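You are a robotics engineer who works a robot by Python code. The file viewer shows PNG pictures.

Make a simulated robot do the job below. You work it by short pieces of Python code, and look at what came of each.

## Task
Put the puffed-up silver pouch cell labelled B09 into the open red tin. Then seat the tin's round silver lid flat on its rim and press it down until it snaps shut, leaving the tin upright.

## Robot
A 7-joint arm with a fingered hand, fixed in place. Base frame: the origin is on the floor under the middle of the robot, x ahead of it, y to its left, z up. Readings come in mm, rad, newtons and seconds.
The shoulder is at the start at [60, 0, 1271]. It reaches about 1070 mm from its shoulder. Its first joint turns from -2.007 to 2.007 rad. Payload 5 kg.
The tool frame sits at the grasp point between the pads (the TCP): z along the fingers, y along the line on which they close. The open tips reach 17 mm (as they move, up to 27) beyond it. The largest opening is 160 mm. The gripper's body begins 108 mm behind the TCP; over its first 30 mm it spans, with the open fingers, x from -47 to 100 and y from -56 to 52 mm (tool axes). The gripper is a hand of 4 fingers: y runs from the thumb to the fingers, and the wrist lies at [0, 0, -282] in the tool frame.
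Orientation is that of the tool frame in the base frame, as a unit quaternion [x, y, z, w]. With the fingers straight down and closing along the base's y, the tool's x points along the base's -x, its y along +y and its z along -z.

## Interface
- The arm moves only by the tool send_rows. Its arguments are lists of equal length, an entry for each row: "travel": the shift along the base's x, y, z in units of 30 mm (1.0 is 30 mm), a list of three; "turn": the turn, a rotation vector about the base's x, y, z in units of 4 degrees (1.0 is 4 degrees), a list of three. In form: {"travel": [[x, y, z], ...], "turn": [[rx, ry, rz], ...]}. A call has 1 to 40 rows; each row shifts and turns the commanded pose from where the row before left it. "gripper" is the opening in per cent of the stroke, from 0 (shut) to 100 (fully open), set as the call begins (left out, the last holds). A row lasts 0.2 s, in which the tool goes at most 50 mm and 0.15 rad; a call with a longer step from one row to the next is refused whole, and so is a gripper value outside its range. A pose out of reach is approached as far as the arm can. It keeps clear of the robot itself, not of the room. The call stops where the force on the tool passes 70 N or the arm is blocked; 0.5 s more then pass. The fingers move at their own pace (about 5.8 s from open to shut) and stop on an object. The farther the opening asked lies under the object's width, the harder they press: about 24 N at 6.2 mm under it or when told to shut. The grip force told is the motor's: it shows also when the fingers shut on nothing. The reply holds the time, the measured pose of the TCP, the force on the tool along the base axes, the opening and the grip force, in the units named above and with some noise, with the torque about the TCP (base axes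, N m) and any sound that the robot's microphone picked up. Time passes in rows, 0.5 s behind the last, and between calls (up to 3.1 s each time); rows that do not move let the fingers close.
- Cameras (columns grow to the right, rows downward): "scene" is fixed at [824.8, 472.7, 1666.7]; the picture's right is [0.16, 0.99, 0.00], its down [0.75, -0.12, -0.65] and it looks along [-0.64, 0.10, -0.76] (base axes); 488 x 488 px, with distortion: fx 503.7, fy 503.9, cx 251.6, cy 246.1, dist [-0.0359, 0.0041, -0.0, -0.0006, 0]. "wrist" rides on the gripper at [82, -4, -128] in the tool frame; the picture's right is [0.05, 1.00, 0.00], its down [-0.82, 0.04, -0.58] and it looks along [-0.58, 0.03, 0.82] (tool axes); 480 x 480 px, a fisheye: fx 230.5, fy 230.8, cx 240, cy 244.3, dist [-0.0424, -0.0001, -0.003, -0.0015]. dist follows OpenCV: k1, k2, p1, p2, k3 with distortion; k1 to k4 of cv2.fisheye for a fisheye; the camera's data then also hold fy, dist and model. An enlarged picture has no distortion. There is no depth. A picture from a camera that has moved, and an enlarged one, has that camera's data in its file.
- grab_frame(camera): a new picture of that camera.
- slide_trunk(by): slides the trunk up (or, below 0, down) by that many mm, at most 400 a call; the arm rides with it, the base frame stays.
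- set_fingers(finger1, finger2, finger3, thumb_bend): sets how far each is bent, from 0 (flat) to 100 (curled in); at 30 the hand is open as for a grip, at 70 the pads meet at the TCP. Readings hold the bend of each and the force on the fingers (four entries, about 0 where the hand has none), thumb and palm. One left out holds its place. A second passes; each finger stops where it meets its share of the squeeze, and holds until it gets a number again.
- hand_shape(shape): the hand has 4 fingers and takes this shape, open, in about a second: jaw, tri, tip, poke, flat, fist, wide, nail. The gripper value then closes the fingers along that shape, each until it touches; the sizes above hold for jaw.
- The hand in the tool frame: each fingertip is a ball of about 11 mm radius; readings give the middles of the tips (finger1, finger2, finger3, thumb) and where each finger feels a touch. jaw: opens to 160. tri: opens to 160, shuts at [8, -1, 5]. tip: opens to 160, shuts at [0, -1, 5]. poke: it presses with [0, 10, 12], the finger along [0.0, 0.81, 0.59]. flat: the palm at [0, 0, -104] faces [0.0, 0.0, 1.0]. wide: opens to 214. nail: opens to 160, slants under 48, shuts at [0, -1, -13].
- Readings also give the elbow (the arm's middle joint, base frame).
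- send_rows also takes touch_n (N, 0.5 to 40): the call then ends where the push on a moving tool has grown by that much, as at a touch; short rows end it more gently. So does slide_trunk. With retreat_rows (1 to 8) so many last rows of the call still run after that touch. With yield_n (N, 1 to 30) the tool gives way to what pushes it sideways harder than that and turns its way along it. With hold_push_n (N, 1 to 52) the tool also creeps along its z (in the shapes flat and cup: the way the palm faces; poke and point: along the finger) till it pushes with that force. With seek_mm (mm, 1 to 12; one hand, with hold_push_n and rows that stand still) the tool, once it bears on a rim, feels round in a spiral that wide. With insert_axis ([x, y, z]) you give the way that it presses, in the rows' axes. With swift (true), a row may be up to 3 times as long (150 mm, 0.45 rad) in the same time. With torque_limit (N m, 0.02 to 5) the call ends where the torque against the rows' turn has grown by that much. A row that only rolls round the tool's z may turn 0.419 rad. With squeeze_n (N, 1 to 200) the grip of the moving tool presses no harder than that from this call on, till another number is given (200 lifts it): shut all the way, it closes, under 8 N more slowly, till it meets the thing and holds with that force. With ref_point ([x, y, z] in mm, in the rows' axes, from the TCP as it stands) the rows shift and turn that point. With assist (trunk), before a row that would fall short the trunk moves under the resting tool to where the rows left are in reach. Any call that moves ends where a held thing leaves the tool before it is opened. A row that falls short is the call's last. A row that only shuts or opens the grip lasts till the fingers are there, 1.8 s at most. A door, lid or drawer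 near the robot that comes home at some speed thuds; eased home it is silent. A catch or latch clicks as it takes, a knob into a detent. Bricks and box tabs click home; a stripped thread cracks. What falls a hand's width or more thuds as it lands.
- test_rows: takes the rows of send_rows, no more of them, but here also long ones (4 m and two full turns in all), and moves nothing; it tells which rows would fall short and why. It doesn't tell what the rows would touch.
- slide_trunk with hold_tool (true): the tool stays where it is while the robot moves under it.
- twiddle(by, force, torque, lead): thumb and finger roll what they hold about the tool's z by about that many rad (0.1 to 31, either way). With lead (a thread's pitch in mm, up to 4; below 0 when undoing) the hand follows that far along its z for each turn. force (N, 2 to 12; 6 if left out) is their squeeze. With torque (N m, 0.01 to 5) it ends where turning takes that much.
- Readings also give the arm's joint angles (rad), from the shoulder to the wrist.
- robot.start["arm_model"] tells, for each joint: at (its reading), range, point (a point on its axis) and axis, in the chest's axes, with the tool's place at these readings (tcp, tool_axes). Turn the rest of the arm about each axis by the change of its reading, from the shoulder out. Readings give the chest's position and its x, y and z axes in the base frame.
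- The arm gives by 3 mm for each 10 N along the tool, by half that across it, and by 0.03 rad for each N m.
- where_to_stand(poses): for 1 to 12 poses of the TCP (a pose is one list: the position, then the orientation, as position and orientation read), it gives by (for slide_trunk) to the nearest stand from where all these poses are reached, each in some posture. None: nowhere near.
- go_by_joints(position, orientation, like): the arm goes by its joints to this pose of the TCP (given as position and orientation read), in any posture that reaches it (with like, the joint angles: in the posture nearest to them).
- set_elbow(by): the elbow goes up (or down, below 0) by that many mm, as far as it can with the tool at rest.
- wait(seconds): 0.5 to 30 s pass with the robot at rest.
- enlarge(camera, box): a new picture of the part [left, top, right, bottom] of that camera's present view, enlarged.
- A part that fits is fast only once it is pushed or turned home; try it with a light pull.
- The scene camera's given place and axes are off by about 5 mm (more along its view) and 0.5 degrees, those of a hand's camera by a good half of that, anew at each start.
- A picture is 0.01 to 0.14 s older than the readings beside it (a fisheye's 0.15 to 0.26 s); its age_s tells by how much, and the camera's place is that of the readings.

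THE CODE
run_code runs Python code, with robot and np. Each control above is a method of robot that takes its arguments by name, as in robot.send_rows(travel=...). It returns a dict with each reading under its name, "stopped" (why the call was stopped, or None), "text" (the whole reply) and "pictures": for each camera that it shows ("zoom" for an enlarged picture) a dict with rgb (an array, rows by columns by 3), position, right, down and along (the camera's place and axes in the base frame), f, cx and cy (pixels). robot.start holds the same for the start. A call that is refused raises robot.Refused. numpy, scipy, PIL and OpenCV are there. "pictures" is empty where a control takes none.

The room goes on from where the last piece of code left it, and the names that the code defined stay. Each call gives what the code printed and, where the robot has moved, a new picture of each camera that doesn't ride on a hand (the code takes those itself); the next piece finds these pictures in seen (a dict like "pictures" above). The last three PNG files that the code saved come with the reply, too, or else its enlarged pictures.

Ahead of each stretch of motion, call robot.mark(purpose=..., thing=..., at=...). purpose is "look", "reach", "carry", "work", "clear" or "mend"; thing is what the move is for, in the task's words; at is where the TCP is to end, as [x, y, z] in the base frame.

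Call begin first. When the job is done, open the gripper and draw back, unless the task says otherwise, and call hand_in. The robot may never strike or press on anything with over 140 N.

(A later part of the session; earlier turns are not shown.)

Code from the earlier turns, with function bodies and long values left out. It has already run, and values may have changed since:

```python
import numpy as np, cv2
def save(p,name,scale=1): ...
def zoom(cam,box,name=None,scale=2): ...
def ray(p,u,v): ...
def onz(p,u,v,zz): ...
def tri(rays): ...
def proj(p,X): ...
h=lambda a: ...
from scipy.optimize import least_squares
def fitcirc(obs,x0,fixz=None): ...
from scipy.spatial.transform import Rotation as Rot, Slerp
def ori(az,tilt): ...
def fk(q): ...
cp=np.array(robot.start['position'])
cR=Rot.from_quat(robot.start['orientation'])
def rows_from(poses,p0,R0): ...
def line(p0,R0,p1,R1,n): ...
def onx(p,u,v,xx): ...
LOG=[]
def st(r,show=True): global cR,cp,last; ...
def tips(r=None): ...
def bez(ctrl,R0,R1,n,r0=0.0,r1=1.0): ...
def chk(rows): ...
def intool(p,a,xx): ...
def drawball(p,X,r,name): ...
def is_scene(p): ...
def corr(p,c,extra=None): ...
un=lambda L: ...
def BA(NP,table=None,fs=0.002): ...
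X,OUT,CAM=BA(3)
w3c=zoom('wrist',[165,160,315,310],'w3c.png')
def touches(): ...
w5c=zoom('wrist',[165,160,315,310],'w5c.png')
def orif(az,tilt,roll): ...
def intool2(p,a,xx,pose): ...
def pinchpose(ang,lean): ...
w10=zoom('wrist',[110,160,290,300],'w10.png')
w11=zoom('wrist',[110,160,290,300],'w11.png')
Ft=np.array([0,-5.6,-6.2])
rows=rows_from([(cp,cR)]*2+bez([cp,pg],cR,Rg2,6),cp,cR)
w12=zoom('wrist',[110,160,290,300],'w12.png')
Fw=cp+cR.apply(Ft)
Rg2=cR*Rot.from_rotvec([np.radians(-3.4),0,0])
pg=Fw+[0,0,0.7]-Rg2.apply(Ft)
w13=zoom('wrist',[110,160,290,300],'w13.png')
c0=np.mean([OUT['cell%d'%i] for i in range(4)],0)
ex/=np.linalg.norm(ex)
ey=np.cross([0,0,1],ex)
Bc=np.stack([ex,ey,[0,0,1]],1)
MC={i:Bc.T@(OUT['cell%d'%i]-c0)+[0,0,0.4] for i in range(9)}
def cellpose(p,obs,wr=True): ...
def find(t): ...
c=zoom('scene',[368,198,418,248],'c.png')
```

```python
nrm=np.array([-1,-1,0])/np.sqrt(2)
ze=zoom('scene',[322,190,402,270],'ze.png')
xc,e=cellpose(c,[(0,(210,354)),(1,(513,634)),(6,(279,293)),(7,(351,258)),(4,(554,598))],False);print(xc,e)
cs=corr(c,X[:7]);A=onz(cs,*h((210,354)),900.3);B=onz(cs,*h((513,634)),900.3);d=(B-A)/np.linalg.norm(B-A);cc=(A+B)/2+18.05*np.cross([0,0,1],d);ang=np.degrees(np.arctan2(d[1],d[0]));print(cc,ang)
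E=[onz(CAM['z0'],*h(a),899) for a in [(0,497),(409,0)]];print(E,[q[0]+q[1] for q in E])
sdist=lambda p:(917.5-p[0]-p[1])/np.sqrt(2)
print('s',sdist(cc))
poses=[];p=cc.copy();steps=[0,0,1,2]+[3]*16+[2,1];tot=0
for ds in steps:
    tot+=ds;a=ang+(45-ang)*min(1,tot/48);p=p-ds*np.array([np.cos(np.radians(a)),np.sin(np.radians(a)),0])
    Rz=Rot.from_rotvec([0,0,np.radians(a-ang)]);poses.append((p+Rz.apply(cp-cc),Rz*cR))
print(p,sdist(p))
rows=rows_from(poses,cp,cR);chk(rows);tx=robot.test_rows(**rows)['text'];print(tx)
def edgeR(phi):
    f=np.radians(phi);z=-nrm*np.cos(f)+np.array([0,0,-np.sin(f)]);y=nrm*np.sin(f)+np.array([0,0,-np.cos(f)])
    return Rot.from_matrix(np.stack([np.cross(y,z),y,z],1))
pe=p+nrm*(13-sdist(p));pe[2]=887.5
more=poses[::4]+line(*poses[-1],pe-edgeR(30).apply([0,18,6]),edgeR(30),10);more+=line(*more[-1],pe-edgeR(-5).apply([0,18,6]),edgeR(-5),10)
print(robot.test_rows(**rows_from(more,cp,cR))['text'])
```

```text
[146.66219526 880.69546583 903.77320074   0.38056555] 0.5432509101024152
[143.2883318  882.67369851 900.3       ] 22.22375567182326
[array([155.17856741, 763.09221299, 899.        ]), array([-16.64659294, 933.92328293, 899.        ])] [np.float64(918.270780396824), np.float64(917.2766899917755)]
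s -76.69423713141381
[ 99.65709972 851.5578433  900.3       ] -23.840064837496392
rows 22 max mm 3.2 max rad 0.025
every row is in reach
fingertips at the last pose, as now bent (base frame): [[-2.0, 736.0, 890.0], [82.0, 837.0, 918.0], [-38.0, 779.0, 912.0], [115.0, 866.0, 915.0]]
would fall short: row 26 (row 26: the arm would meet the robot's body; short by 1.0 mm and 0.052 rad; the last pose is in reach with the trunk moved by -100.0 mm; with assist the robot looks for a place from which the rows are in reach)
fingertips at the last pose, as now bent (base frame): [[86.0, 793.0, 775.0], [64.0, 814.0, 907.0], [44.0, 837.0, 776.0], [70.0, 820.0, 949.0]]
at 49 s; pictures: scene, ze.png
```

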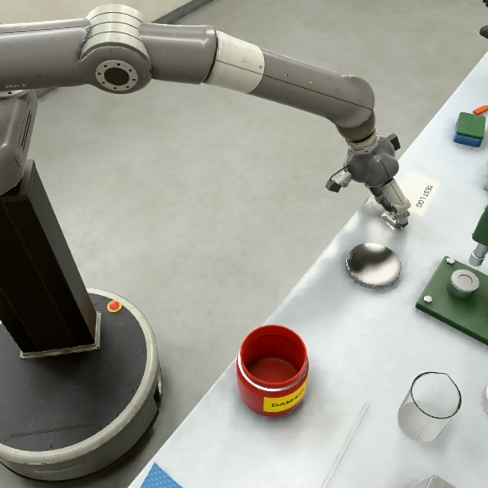

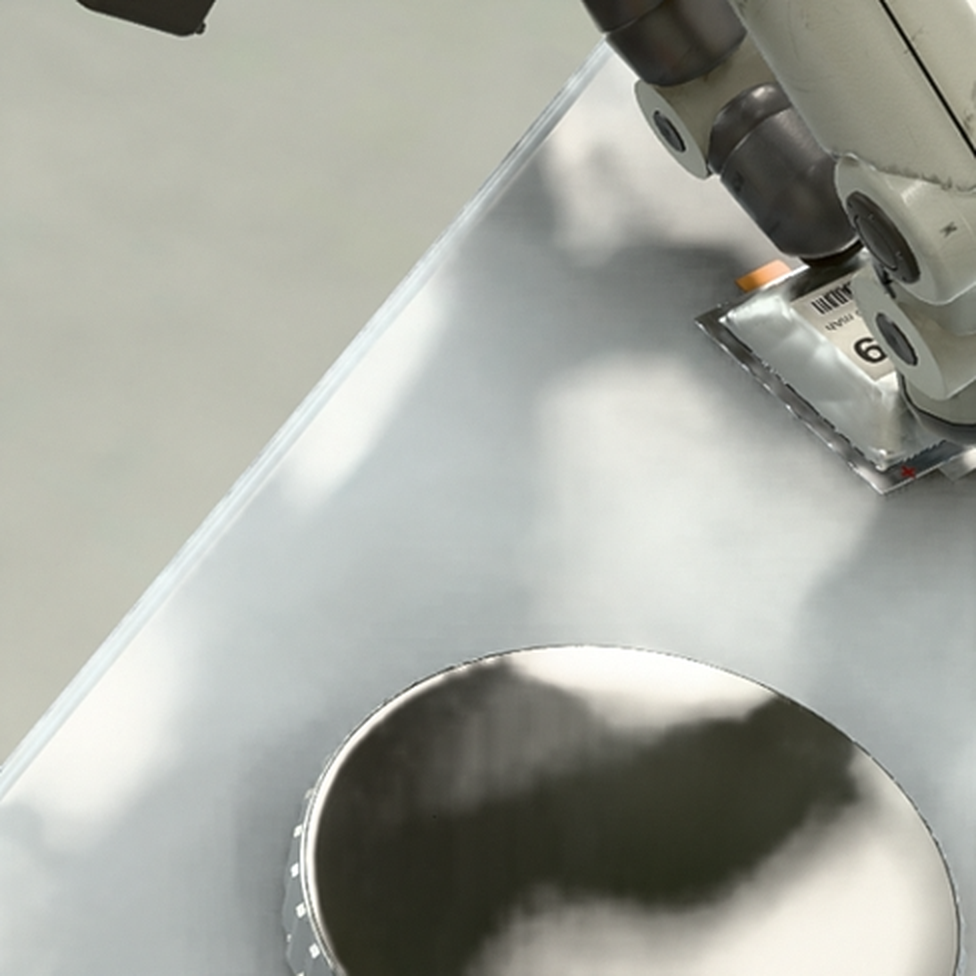

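```python
robot.mark(purpose='mend',thing='puffed-up silver pouch cell B09',at=poses[-1][0].tolist())
st(robot.set_fingers(thumb_bend=51),False);print(last['position'],last['fingertips'],last['finger forces'],last['force'],touches())
st(robot.send_rows(**rows,hold_push_n=3,insert_axis=[0,0,-1]))
print(tips(),touches())
w14=zoom('wrist',[110,130,310,300],'w14.png')
u,v=proj(CAM['s0'],[95,848,905])[0]
s14=zoom('scene',[int(u-32),int(v-32),int(u+32),int(v+32)],'s14.png')
```

```text
[117.3, 876.4, 912.1] [[30.3, 125.1, -15.1], [0.1, -5.7, -5.7], [-30.5, 123.8, -13.9], [-0.7, -55.6, 4.7]] [0.0, 2.5, 0.0, 0.1, 2.3, 0.0] [1.4, 0.0, 3.0] [None, array([130.7, 875.7, 909.1]), None, array([165.1, 889.7, 909.3])]
t: 51.6
position: [112.9, 872.9, 912.5]
orientation: [0.792, -0.571, -0.098, -0.193]
force: [0.7, -0.4, 1.3]
ft_torque: [0.0, -0.06, -0.01]
grip_width: 167.6
grip_force: 1.4
shape: fingers
bend: [2.0, 78.0, 2.0, 48.0]
finger forces: [0.0, 1.9, 0.1, 0.0, 1.7, 0.0]
fingertips: [[30.3, 125.1, -15.1], [-0.4, -4.9, -5.4], [-30.5, 123.8, -13.9], [0.1, -53.3, 5.1]]
touch: [-, [6.6, -10.9, 4.9], -, [3.4, -46.1, 11.2]]
joint angles: [-1.428, 1.386, 0.302, 0.667, -0.682, 0.81, -1.951]
elbow: [104.2, 384.5, 1304.3]
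joints allow a turn about the tool's z of: [5.411, -1.047]
trunk travel left (down, up): [-880.0, 110.0]
chest position: [0.7, 1.6, 1271.4]
chest axes: [[1.0, 0.0001, 0.0], [-0.0001, 1.0, -0.0002], [0.0, 0.0002, 1.0]]
stopped in row 7: the held thing left the tool; the commanded pose is now the measured one
[[  4.01704731 806.12068973 890.5651799 ]
 [117.03309097 872.33208513 918.49374939]
 [-14.67198583 859.66050424 912.56468678]
 [163.48144593 889.52232027 918.16796226]] [None, array([125.7, 872.2, 907.7]), None, array([158.2, 887.2, 910. ])]
at 52 s; pictures: scene, w14.png, s14.png
```

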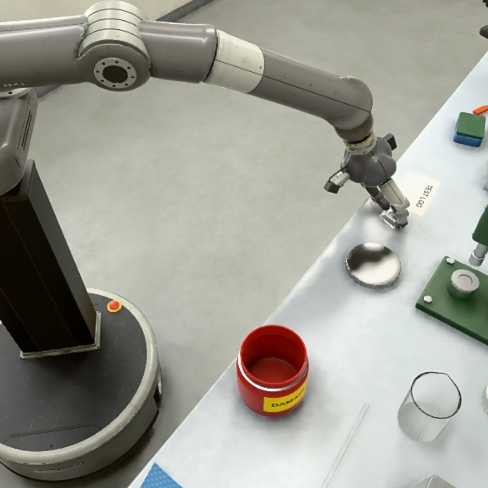

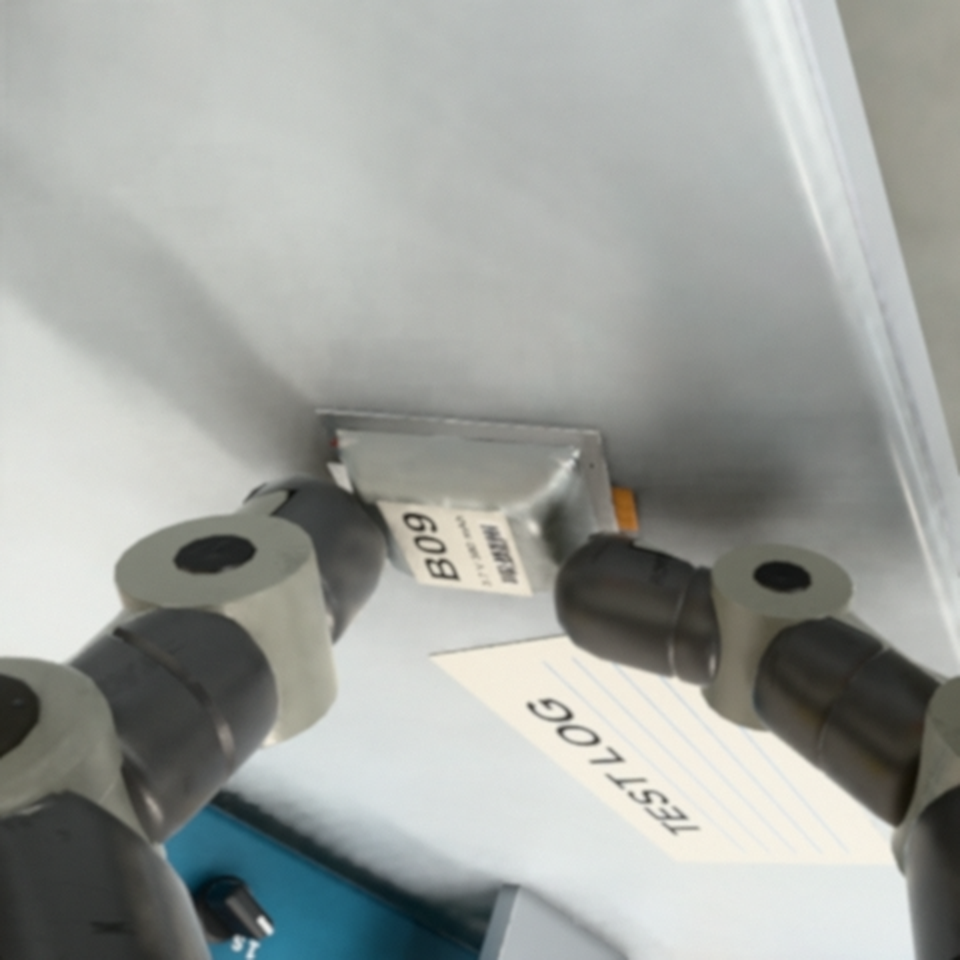

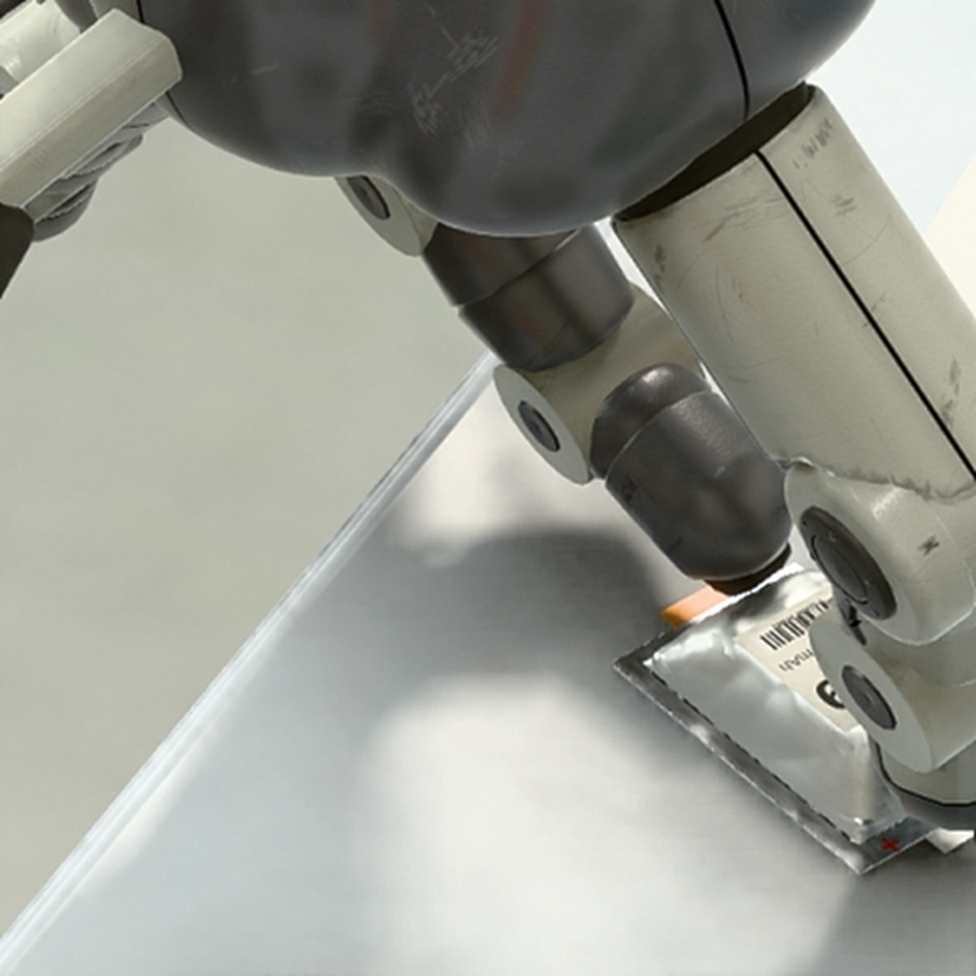

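```python
def cell_from_scene(p,a,b):
    cs=corr(p,X[:7]);A=onz(cs,*h(a),900.3);B=onz(cs,*h(b),900.3);d=(B-A)/np.linalg.norm(B-A)
    return (A+B)/2+18.05*np.cross([0,0,1],d),np.degrees(np.arctan2(d[1],d[0])),np.linalg.norm(B-A)
cc,ang,L=cell_from_scene(s14,(612,662),(861,875));print(cc,ang,L,sdist(cc))
poses=[];p=cc.copy();steps=[1,2]+[3]*14+[2,1];tot=0
for ds in steps:
    tot+=ds;a=ang+(45-ang)*min(1,tot/42);p=p-ds*np.array([np.cos(np.radians(a)),np.sin(np.radians(a)),0])
    Rz=Rot.from_rotvec([0,0,np.radians(a-ang)]);poses.append((p+Rz.apply(cp-cc),Rz*cR))
print(p,sdist(p))
rows=rows_from(poses,cp,cR);tx=robot.test_rows(**rows)['text'];assert 'every row is in reach' in tx
st(robot.send_rows(**rows,hold_push_n=4,insert_axis=[0,0,-1]))
print(tips(),touches())
w15=zoom('wrist',[110,130,310,300],'w15.png')
s15=zoom('scene',[int(u-32),int(v-32),int(u+32),int(v+32)],'s15.png')
```

```text
[140.11645118 882.82509166 900.3       ] 24.739955804060365 49.42437360415797 -74.55842996415551
[101.89027408 854.27881296 900.3       ] -27.343173670016146
t: 53.2
position: [104.4, 866.1, 913.0]
orientation: [0.814, -0.539, -0.107, -0.192]
force: [-0.2, -0.3, 2.7]
ft_torque: [0.02, -0.05, -0.01]
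grip_width: 164.9
grip_force: 1.0
shape: fingers
bend: [2.0, 78.0, 2.0, 52.0]
finger forces: [0.0, 0.9, 0.0, 0.1, 1.7, 0.0]
fingertips: [[30.3, 125.1, -15.1], [-0.4, -4.9, -5.4], [-30.5, 123.8, -13.9], [0.2, -52.4, 4.8]]
touch: [-, [6.2, -12.3, 4.3], -, [3.8, -43.4, 12.0]]
joint angles: [-1.401, 1.344, 0.33, 0.763, -0.681, 0.749, -1.997]
elbow: [111.5, 382.5, 1322.0]
joints allow a turn about the tool's z of: [5.585, -1.047]
trunk travel left (down, up): [-880.0, 110.0]
chest position: [0.7, 1.5, 1271.4]
chest axes: [[1.0, 0.0001, 0.0], [-0.0001, 1.0, -0.0001], [0.0, 0.0001, 1.0]]
stopped in row 6: the held thing left the tool; the commanded pose is now the measured one
[[  1.18221244 791.03551282 890.47177117]
 [108.55908651 865.82281318 918.99626274]
 [-21.71894091 842.77904716 912.78575397]
 [152.70136305 886.12309577 918.90711123]] [None, array([118.3, 867. , 909.2]), None, array([146.1, 883.1, 909.3])]
at 53 s; pictures: scene, w15.png, s15.png
```

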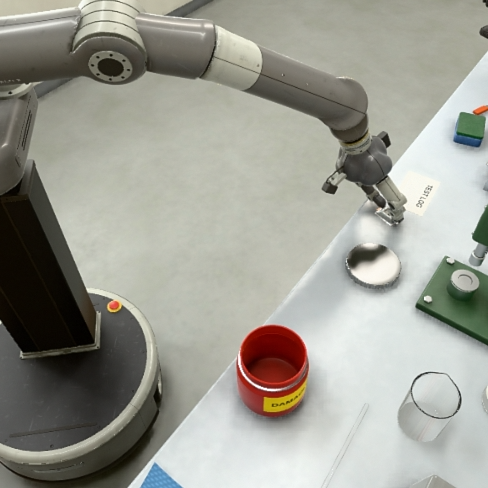

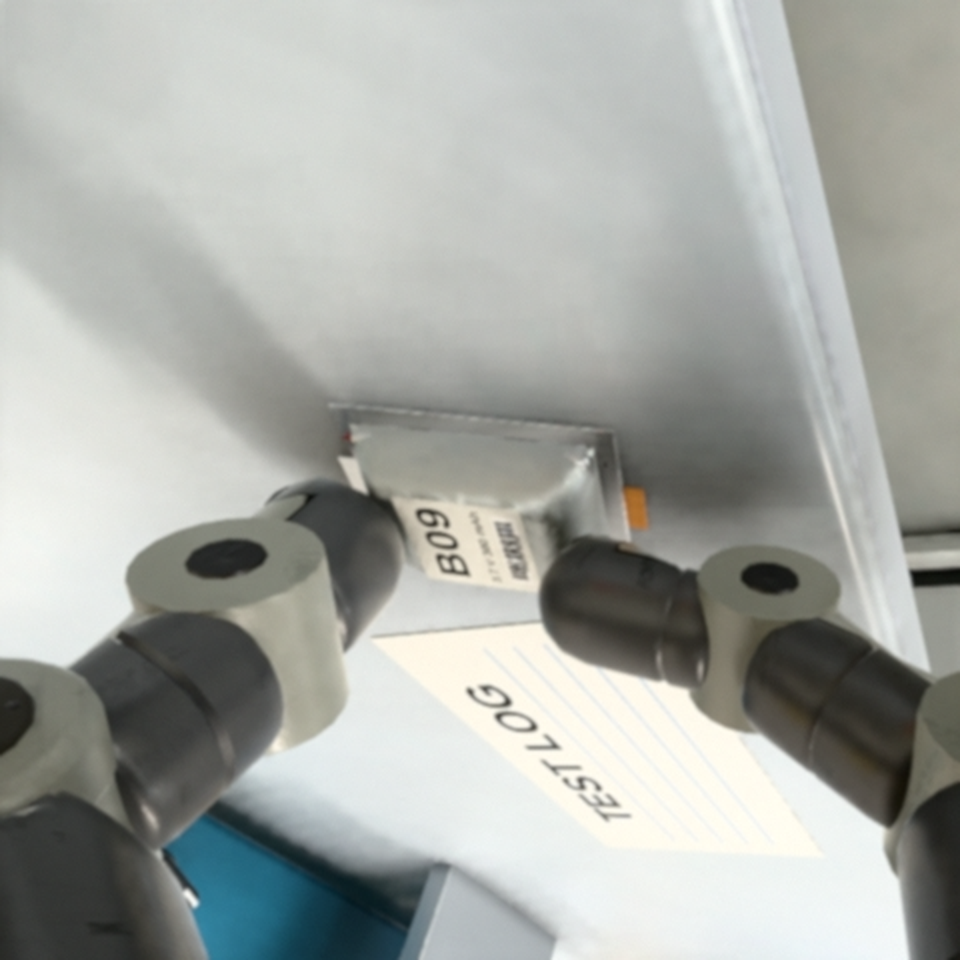

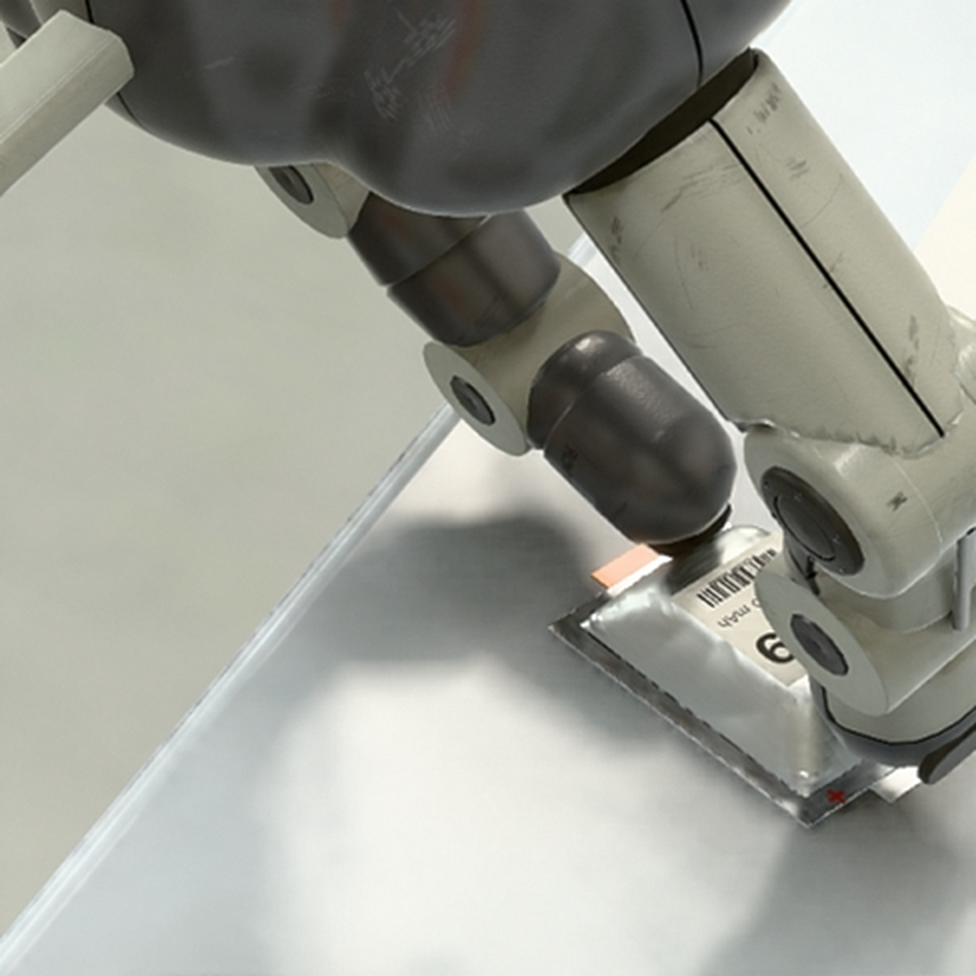

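```python
cc,ang,L=cell_from_scene(s15,(547,625),(810,828));print(cc,ang,L,sdist(cc))
poses=[];p=cc.copy();steps=[1,2]+[3.2]*12+[2,1];tot=0
for i,ds in enumerate(steps):
    tot+=ds;a=ang+(45-ang)*min(1,tot/30);p=p-ds*np.array([np.cos(np.radians(a)),np.sin(np.radians(a)),0])
    Rz=Rot.from_rotvec([0,0,np.radians(a-ang)]);poses.append((p+Rz.apply(cp-cc)-[0,0,min(1.8,0.9*(i+1))],Rz*cR))
print(p,sdist(p))
rows=rows_from(poses,cp,cR);tx=robot.test_rows(**rows)['text'];assert 'every row is in reach' in tx
st(robot.send_rows(**rows))
print(tips(),touches())
w16=zoom('wrist',[110,130,310,300],'w16.png')
s16=zoom('scene',[int(u-32),int(v-32),int(u+32),int(v+32)],'s16.png')
```

```text
[130.06242655 876.99446229 900.3       ] 28.219916324222215 49.69248132063562 -63.32628339989446
[ 96.14532913 848.63997113 900.3       ] -19.293620840931265
t: 54.8
position: [100.3, 859.9, 913.3]
orientation: [0.832, -0.509, -0.112, -0.19]
force: [1.3, -0.9, 4.0]
ft_torque: [0.1, -0.19, -0.02]
grip_width: 165.4
grip_force: 2.2
shape: fingers
bend: [2.0, 78.0, 2.0, 53.0]
finger forces: [0.1, 0.0, 0.0, 0.0, 3.9, 0.0]
fingertips: [[30.3, 125.1, -15.1], [-0.4, -4.9, -5.4], [-30.5, 123.8, -13.9], [-0.5, -52.4, 6.6]]
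touch: [-, -, -, [3.1, -43.8, 11.7]]
joint angles: [-1.377, 1.326, 0.363, 0.81, -0.681, 0.719, -2.061]
elbow: [118.6, 379.3, 1326.7]
joints allow a turn about the tool's z of: [5.76, -1.047]
trunk travel left (down, up): [-880.0, 110.0]
chest position: [0.8, 1.2, 1271.4]
chest axes: [[1.0, -0.0001, -0.0001], [0.0001, 1.0, 0.0001], [0.0001, -0.0001, 1.0]]
stopped in row 4: the held thing left the tool; the commanded pose is now the measured one
[[  2.74556562 777.78701614 890.13320879]
 [104.43817705 859.9057926  919.31709707]
 [-23.85823117 827.74673118 912.40504906]
 [146.73224814 884.60498835 918.12492307]] [None, None, None, array([140.8, 880.4, 910.4])]
at 55 s; pictures: scene, w16.png, s16.png
```

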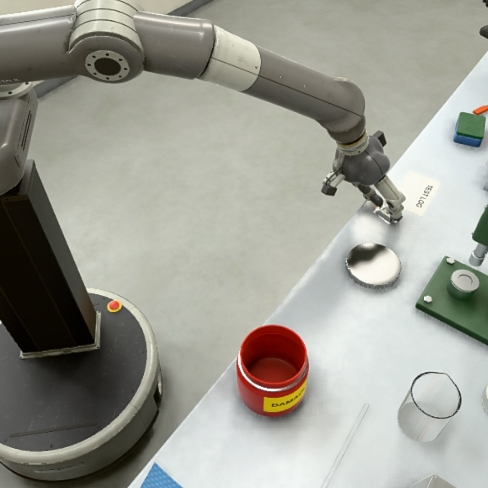

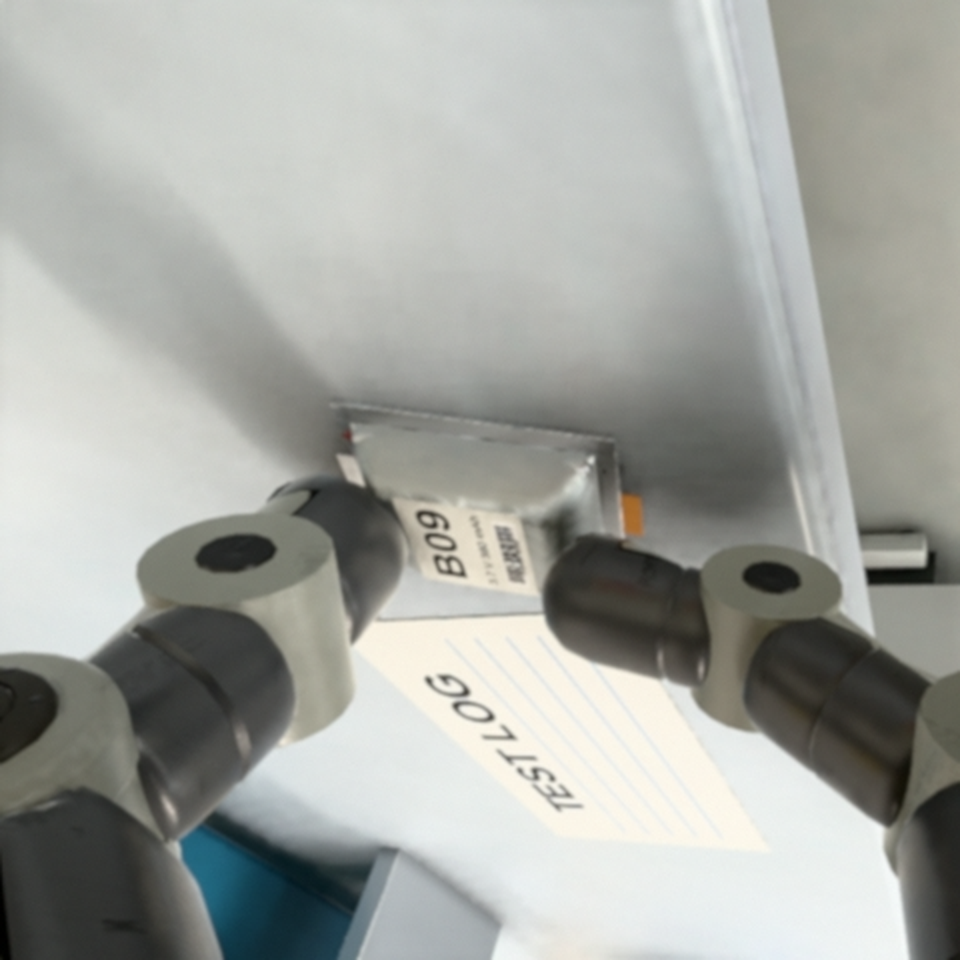

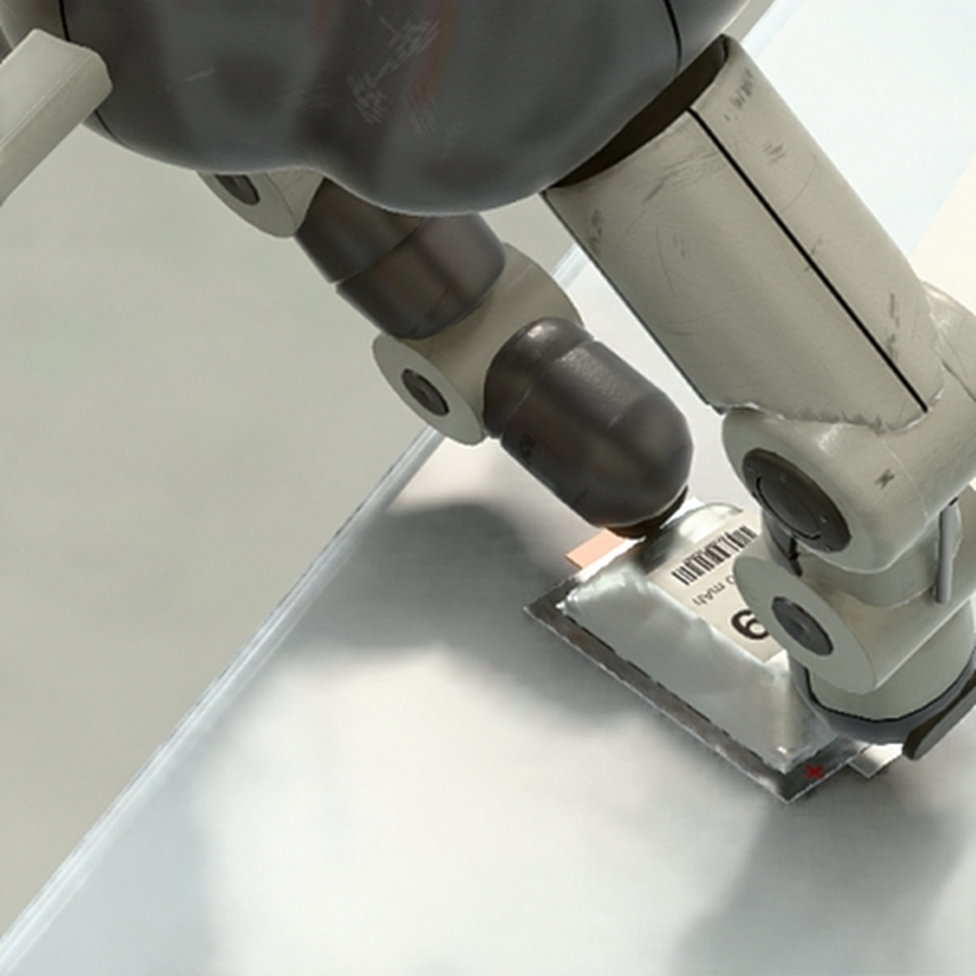

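```python
cc,ang,L=cell_from_scene(s16,(523,609),(789,802));print(cc,ang,L,sdist(cc))
xw,e=cellpose(w16,[(1,(331,403)),(0,(615,438)),(6,(641,496)),(7,(643,535)),(4,(346,435))]);print(xw,e,Rot.from_rotvec([0,0,-xw[3]]).apply(np.array([tips()[3],touches()[3]])-xw[:3]))
Tt=np.array([0,-52.4,5.5]);Tw=cp+cR.apply(Tt)
dirn=-np.array([np.cos(np.radians(ang+1)),np.sin(np.radians(ang+1)),0])
steps=np.cumsum([0.5,1,2]+[3.2]*9+[2,1]);poses=[]
for i,s in enumerate(steps):
    R=cR*Rot.from_rotvec([np.radians(-7*min(1,(i+1)/4)),0,0]);poses.append((Tw+dirn*s-R.apply(Tt),R))
print(sdist(cc+dirn*steps[-1]))
rows=rows_from(poses,cp,cR);tx=robot.test_rows(**rows)['text'];assert 'every row is in reach' in tx
robot.mark(purpose='mend',thing='puffed-up silver pouch cell B09',at=poses[-1][0].tolist())
st(robot.send_rows(**rows))
print(tips(),touches())
w17=zoom('wrist',[110,130,310,300],'w17.png')
s17=zoom('scene',[int(u-32),int(v-32),int(u+32),int(v+32)],'s17.png')
```

```text
[125.07757702 874.89117635 900.3       ] 30.296887194764228 48.86471799062451 -58.31421474433957
[128.50597455 877.10974805 901.04135842   0.51848733] 1.4571866939244558 [[19.54518346 -2.52219745 17.08356465]
 [12.30875905 -3.23469788  9.35864158]]
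-24.018985067972128
t: 58.1
position: [68.9, 838.7, 917.9]
orientation: [0.842, -0.502, -0.145, -0.137]
force: [0.6, -0.1, 0.2]
ft_torque: [0.0, 0.0, 0.02]
grip_width: 165.1
grip_force: 0.0
shape: fingers
bend: [2.0, 78.0, 2.0, 50.0]
finger forces: [0.0, 0.0, 0.0, 0.0, 0.1, 0.0]
fingertips: [[30.3, 125.1, -15.1], [-0.6, -5.9, -7.2], [-30.5, 123.8, -13.9], [0.6, -51.7, 4.0]]
joint angles: [-1.328, 1.304, 0.456, 0.866, -0.634, 0.773, -2.164]
elbow: [137.2, 372.7, 1339.0]
joints allow a turn about the tool's z of: [5.76, -0.873]
trunk travel left (down, up): [-880.0, 110.0]
chest position: [0.7, 1.8, 1271.3]
chest axes: [[1.0, 0.0, 0.0], [0.0, 1.0, -0.0004], [0.0, 0.0004, 1.0]]
[[-26.36549309 751.22595342 909.60018066]
 [ 74.61265316 839.18311547 925.2581379 ]
 [-52.96855576 801.21917539 931.79758624]
 [114.47113579 863.44438118 918.3870137 ]] []
at 58 s; pictures: scene, w17.png, s17.png
```

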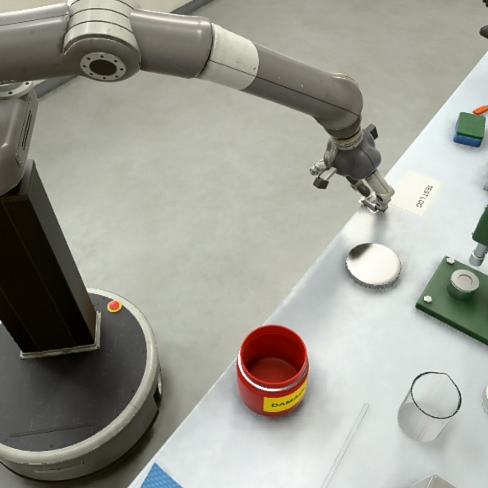

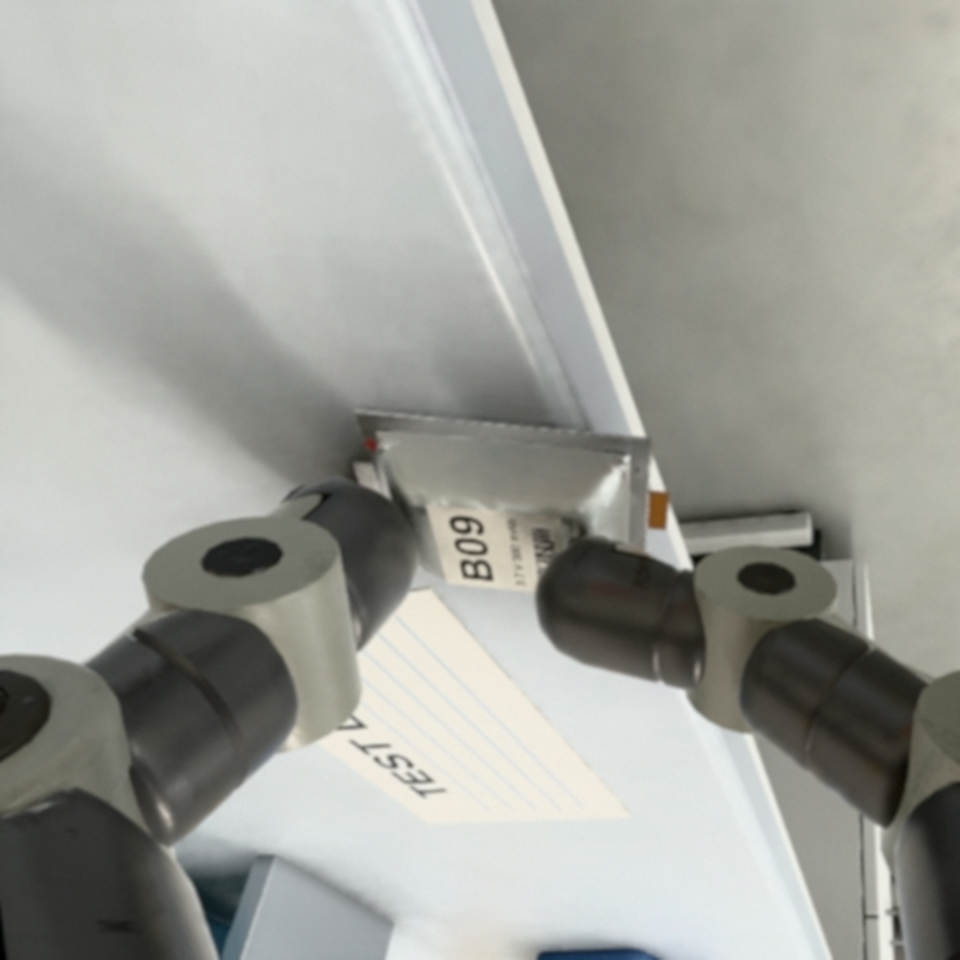

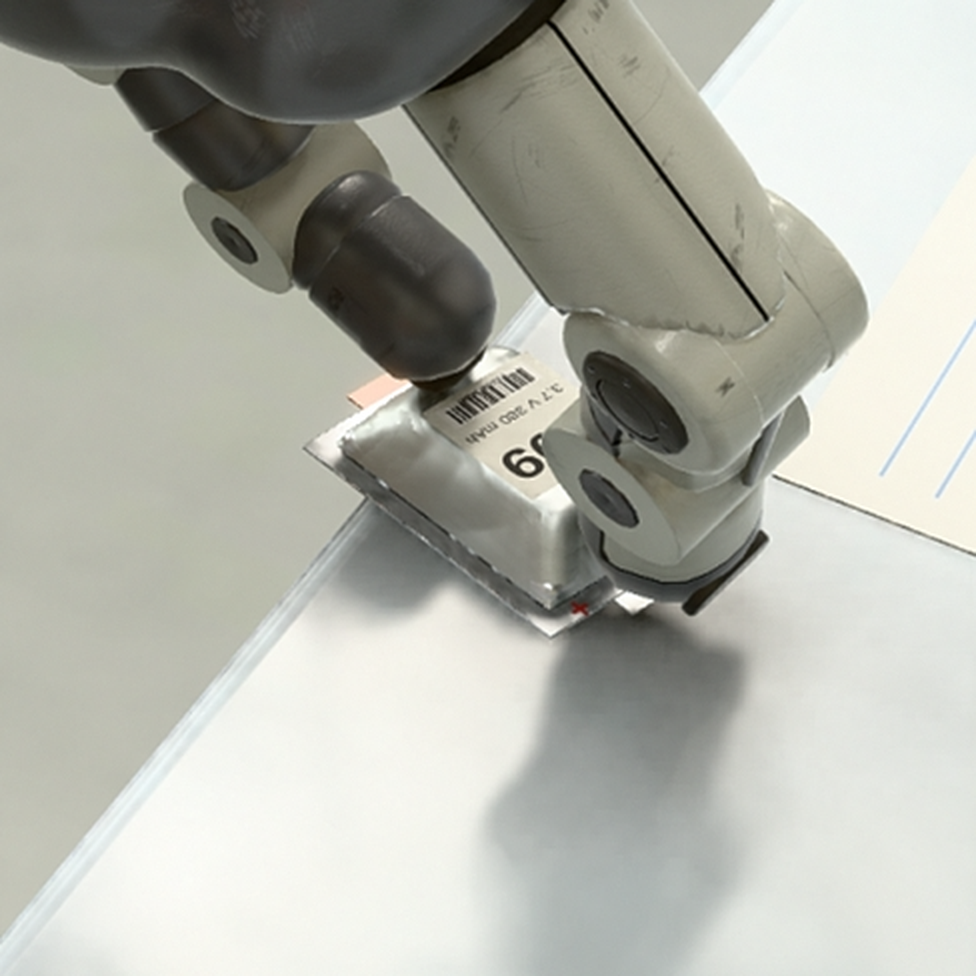

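```python
cc,ang,L=cell_from_scene(s17,(302,448),(549,638));print(cc,ang,L,sdist(cc))
cs=corr(s17,X[:7])
for zz in (900,899): print([round(sdist(onz(cs,*h(a),zz)),1) for a in [(0,937),(362,500),(534,294),(773,0)]])
xw,e=cellpose(w17,[(1,(354,411)),(0,(652,438)),(6,(668,492)),(7,(668,526)),(4,(371,444))]);print(xw,e,sdist(xw),Rot.from_rotvec([0,0,-xw[3]]).apply(tips()[3]-xw[:3]))
cw=corr(w17,X[7:14])
print('cam s',sdist(cw['position']),cw['position'])
for nm,L_ in [('inner',[(357,0),(540,400)]),('mid',[(400,0),(570,400)]),('side',[(410,0),(580,400)])]: print(nm,[[round(sdist(onz(cw,*h(a),zz)),1) for a in L_] for zz in (xw[2],xw[2]-2,xw[2]-4)])
a=zoom('wrist',[175,135,265,225],'a.png')
```

```text
[ 89.22493742 853.10414442 900.3       ] 28.380427516050656 48.72858383294766 -17.556812136954857
[np.float64(-1.1), np.float64(-1.1), np.float64(-1.2), np.float64(-0.6)]
[np.float64(-0.7), np.float64(-0.7), np.float64(-0.9), np.float64(-0.3)]
[ 92.20144428 855.13584094 900.30750499   0.50044389] 1.7132219890469855 -21.098146711784015 [23.52531433 -3.39567174 18.07950871]
cam s 43.82431088994302 [ 123.65175915  731.87130603 1005.58171048]
inner [[np.float64(-7.8), np.float64(-8.1)], [np.float64(-8.8), np.float64(-9.1)], [np.float64(-9.7), np.float64(-10.1)]]
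mid [[np.float64(-3.1), np.float64(-3.3)], [np.float64(-4.0), np.float64(-4.2)], [np.float64(-4.9), np.float64(-5.1)]]
side [[np.float64(-2.1), np.float64(-1.7)], [np.float64(-2.9), np.float64(-2.6)], [np.float64(-3.8), np.float64(-3.4)]]
at 58 s; pictures: a.png
```

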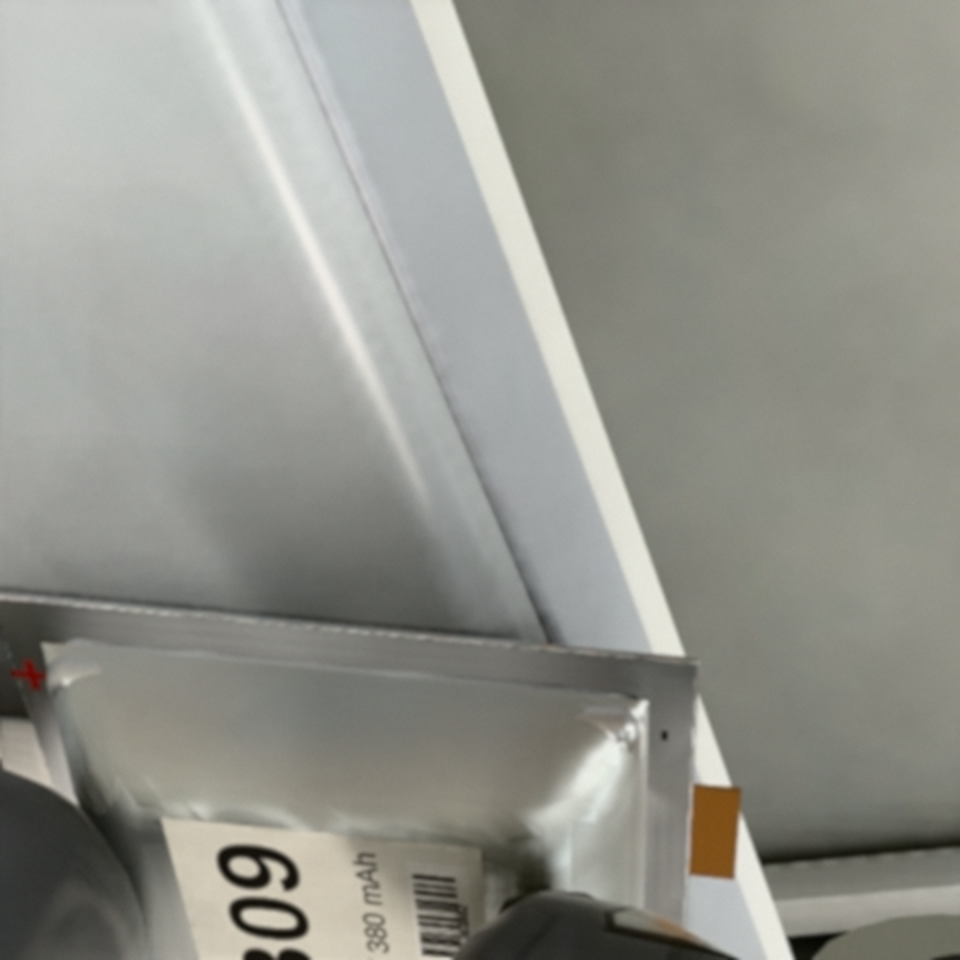

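```python
dirn=-np.array([np.cos(np.radians(28)),np.sin(np.radians(28)),0])
poses=[(cp+dirn*s,cR) for s in (0.7,2,3.5,5,5.8,6.0)]+[(cp+dirn*s+[0,0,z_],cR) for s,z_ in ((5.5,2),(4.5,7),(4,13),(4,17),(4,19))]
rows=rows_from(poses,cp,cR);tx=robot.test_rows(**rows)['text'];assert 'every row is in reach' in tx
st(robot.send_rows(**rows));print(tips())
s18=zoom('scene',[int(u-36),int(v-36),int(u+28),int(v+28)],'s18.png')
w18=zoom('wrist',[110,130,310,300],'w18.png')
```

```text
t: 60.6
position: [65.0, 838.4, 935.5]
orientation: [0.841, -0.503, -0.144, -0.136]
force: [-0.5, 0.0, -0.5]
ft_torque: [0.01, -0.02, -0.02]
grip_width: 164.6
grip_force: 0.0
shape: fingers
bend: [2.0, 78.0, 2.0, 51.0]
finger forces: [0.0, 0.0, 0.0, 0.1, 0.0, 0.0]
fingertips: [[30.3, 125.1, -15.1], [0.1, -4.9, -5.8], [-30.5, 123.8, -13.9], [0.8, -51.5, 5.2]]
joint angles: [-1.328, 1.264, 0.457, 0.897, -0.634, 0.785, -2.154]
elbow: [133.4, 371.3, 1352.9]
joints allow a turn about the tool's z of: [5.76, -0.873]
trunk travel left (down, up): [-880.0, 110.0]
chest position: [0.7, 1.7, 1271.3]
chest axes: [[1.0, 0.0, 0.0], [0.0, 1.0, -0.0003], [0.0, 0.0003, 1.0]]
[[-30.49793061 751.15864243 927.42530009]
 [ 69.99641369 838.38924306 941.21801841]
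 [-56.96982197 801.28258888 949.48428829]
 [110.42382079 863.21953254 934.72714177]]
at 61 s; pictures: scene, s18.png, w18.png
```

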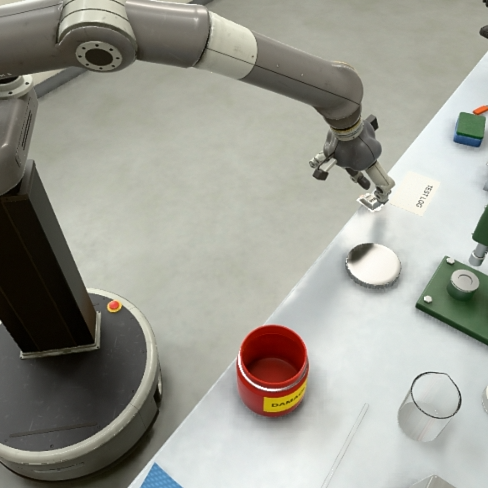

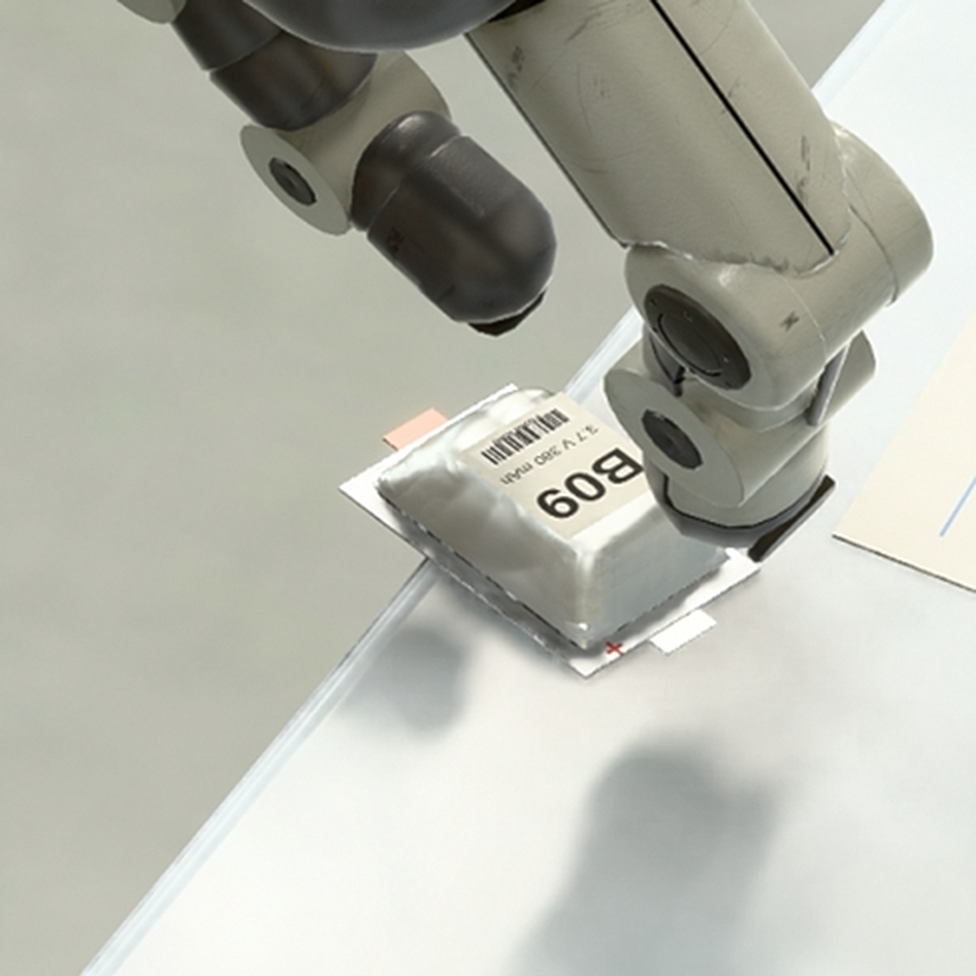

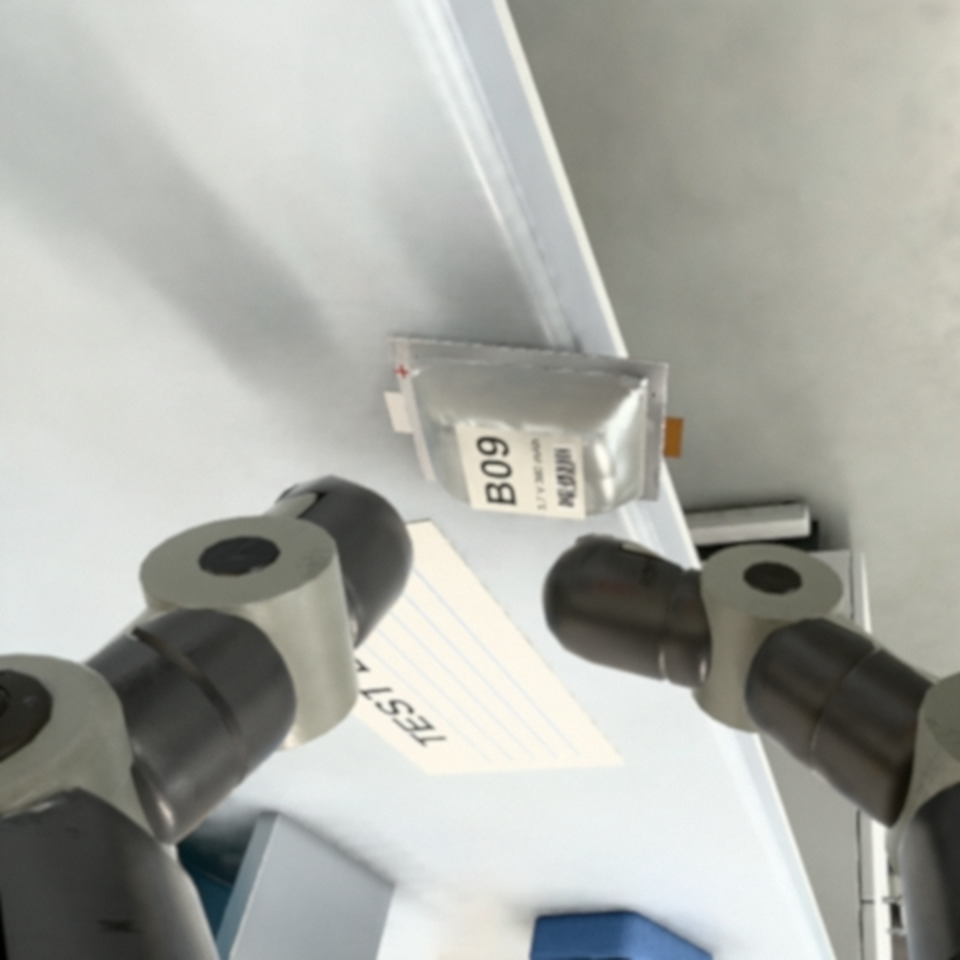

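```python
cc,ang,L=cell_from_scene(s18,(337,488),(583,679));print(cc,ang,L,sdist(cc))
xw,e=cellpose(w18,[(1,(389,336)),(0,(669,363)),(3,(658,500)),(6,(684,418)),(7,(681,456)),(4,(402,371)),(5,(585,519))]);print(xw,e,sdist(xw))
tng=np.array([1,-1,0])/np.sqrt(2)
print('t',cc@tng,xw[:3]@tng)
tc=0.5*(cc@tng+xw[:3]@tng)
def W(s,t,hh): return np.array([917.5/2,917.5/2,900+hh])+nrm*s+tng*t
Ft=np.array([0,19.5,5.5]);Tt=np.array([0,-51.7,4.6])
F0=cp+cR.apply(Ft);print('F0',sdist(F0),F0@tng,F0[2])
path=bez([F0,W(50,tc,28),W(52,tc,-22),W(18,tc,-18)],cR,edgeR(36),20,0,0.85)
poses=[(p-R.apply(Ft),R) for p,R in path]
for p,R in poses[::2]:
    f,t_=p+R.apply(Ft),p+R.apply(Tt);print(round(sdist(f)),round(f[2]-900),'|',round(sdist(t_)),round(t_[2]-900))
rows=rows_from(poses,cp,cR);chk(rows);tx=robot.test_rows(**rows)['text'];print(tx)
ex_=poses+[(W(13,tc,-12.5)-edgeR(f).apply(Ft),edgeR(f)) for f in (30,24,18,12,6,3,0)]
print(robot.test_rows(**rows_from(ex_,cp,cR))['text'])
```

```text
[ 84.88765809 850.71700193 900.3       ] 28.075027330802556 49.020372995119594 -12.801927871714318
[ 86.86664767 852.36322168 902.28771416   0.4930157 ] 1.1421991256072488 -15.36533797180977
t -541.5231222634126 -541.2878184596777
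F0 27.435906954286136 -554.6541990732534 928.7951600865214
28 29 | -40 36
31 28 | -36 38
37 24 | -29 41
42 17 | -22 43
44 7 | -15 44
43 -3 | -10 44
38 -11 | -9 42
30 -17 | -11 41
22 -18 | -19 40
18 -18 | -23 40
rows 20 max mm 4.3 max rad 0.09
every row is in reach
fingertips at the last pose, as now bent (base frame): [[30.0, 751.0, 810.0], [68.0, 832.0, 910.0], [-12.0, 794.0, 810.0], [93.0, 857.0, 941.0]]
every row is in reach
fingertips at the last pose, as now bent (base frame): [[74.0, 796.0, 783.0], [59.0, 824.0, 913.0], [33.0, 839.0, 784.0], [67.0, 832.0, 959.0]]
at 61 s; pictures: scene
```

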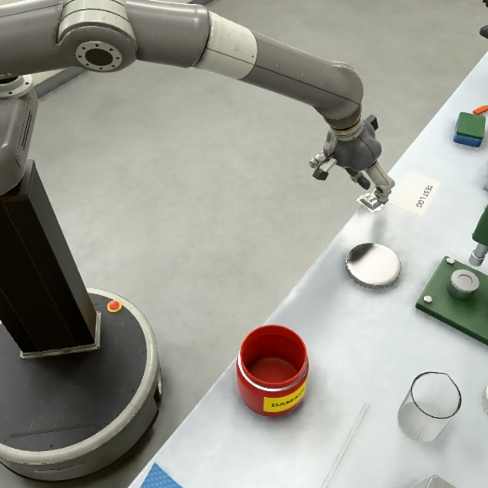

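```python
robot.mark(purpose='reach',thing='puffed-up silver pouch cell B09',at=poses[-1][0].tolist())
st(robot.set_fingers(finger2=66),False);print(last['fingertips'])
st(robot.send_rows(**rows_from(poses,cp,cR),touch_n=5))
def sth(p): return np.array([sdist(p),p@tng-tc,p[2]-900]).round(1)
print('finger',sth(tips()[1]),'thumb',sth(tips()[3]))
s19=zoom('scene',[int(u-42),int(v-40),int(u+22),int(v+24)],'s19.png')
w19=zoom('wrist',[150,140,320,300],'w19.png')
```

```text
[[30.3, 125.1, -15.1], [0.5, 12.1, 3.9], [-30.5, 123.8, -13.9], [0.8, -51.5, 5.2]]
t: 67.0
position: [68.1, 833.0, 902.4]
orientation: [0.824, -0.342, 0.174, -0.417]
force: [0.5, 1.1, -0.4]
ft_torque: [0.05, 0.0, -0.01]
grip_width: 164.5
grip_force: 0.1
shape: fingers
bend: [2.0, 66.0, 2.0, 51.0]
finger forces: [0.0, 0.0, 0.1, 0.0, 0.0, 0.0]
fingertips: [[30.3, 125.1, -15.1], [-0.5, 17.7, 6.8], [-30.5, 123.8, -13.9], [0.8, -51.5, 5.2]]
joint angles: [-1.644, 1.36, 0.291, 1.028, -1.962, 1.061, -1.312]
elbow: [19.1, 383.0, 1317.3]
joints allow a turn about the tool's z of: [4.712, -1.745]
trunk travel left (down, up): [-880.0, 110.0]
chest position: [0.7, 1.8, 1271.4]
chest axes: [[1.0, 0.0, 0.0], [0.0, 1.0, -0.0004], [0.0, 0.0004, 1.0]]
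finger [ 16.6   0.1 -15.9] thumb [-23.1   1.4  40.8]
at 67 s; pictures: scene, s19.png, w19.png
```

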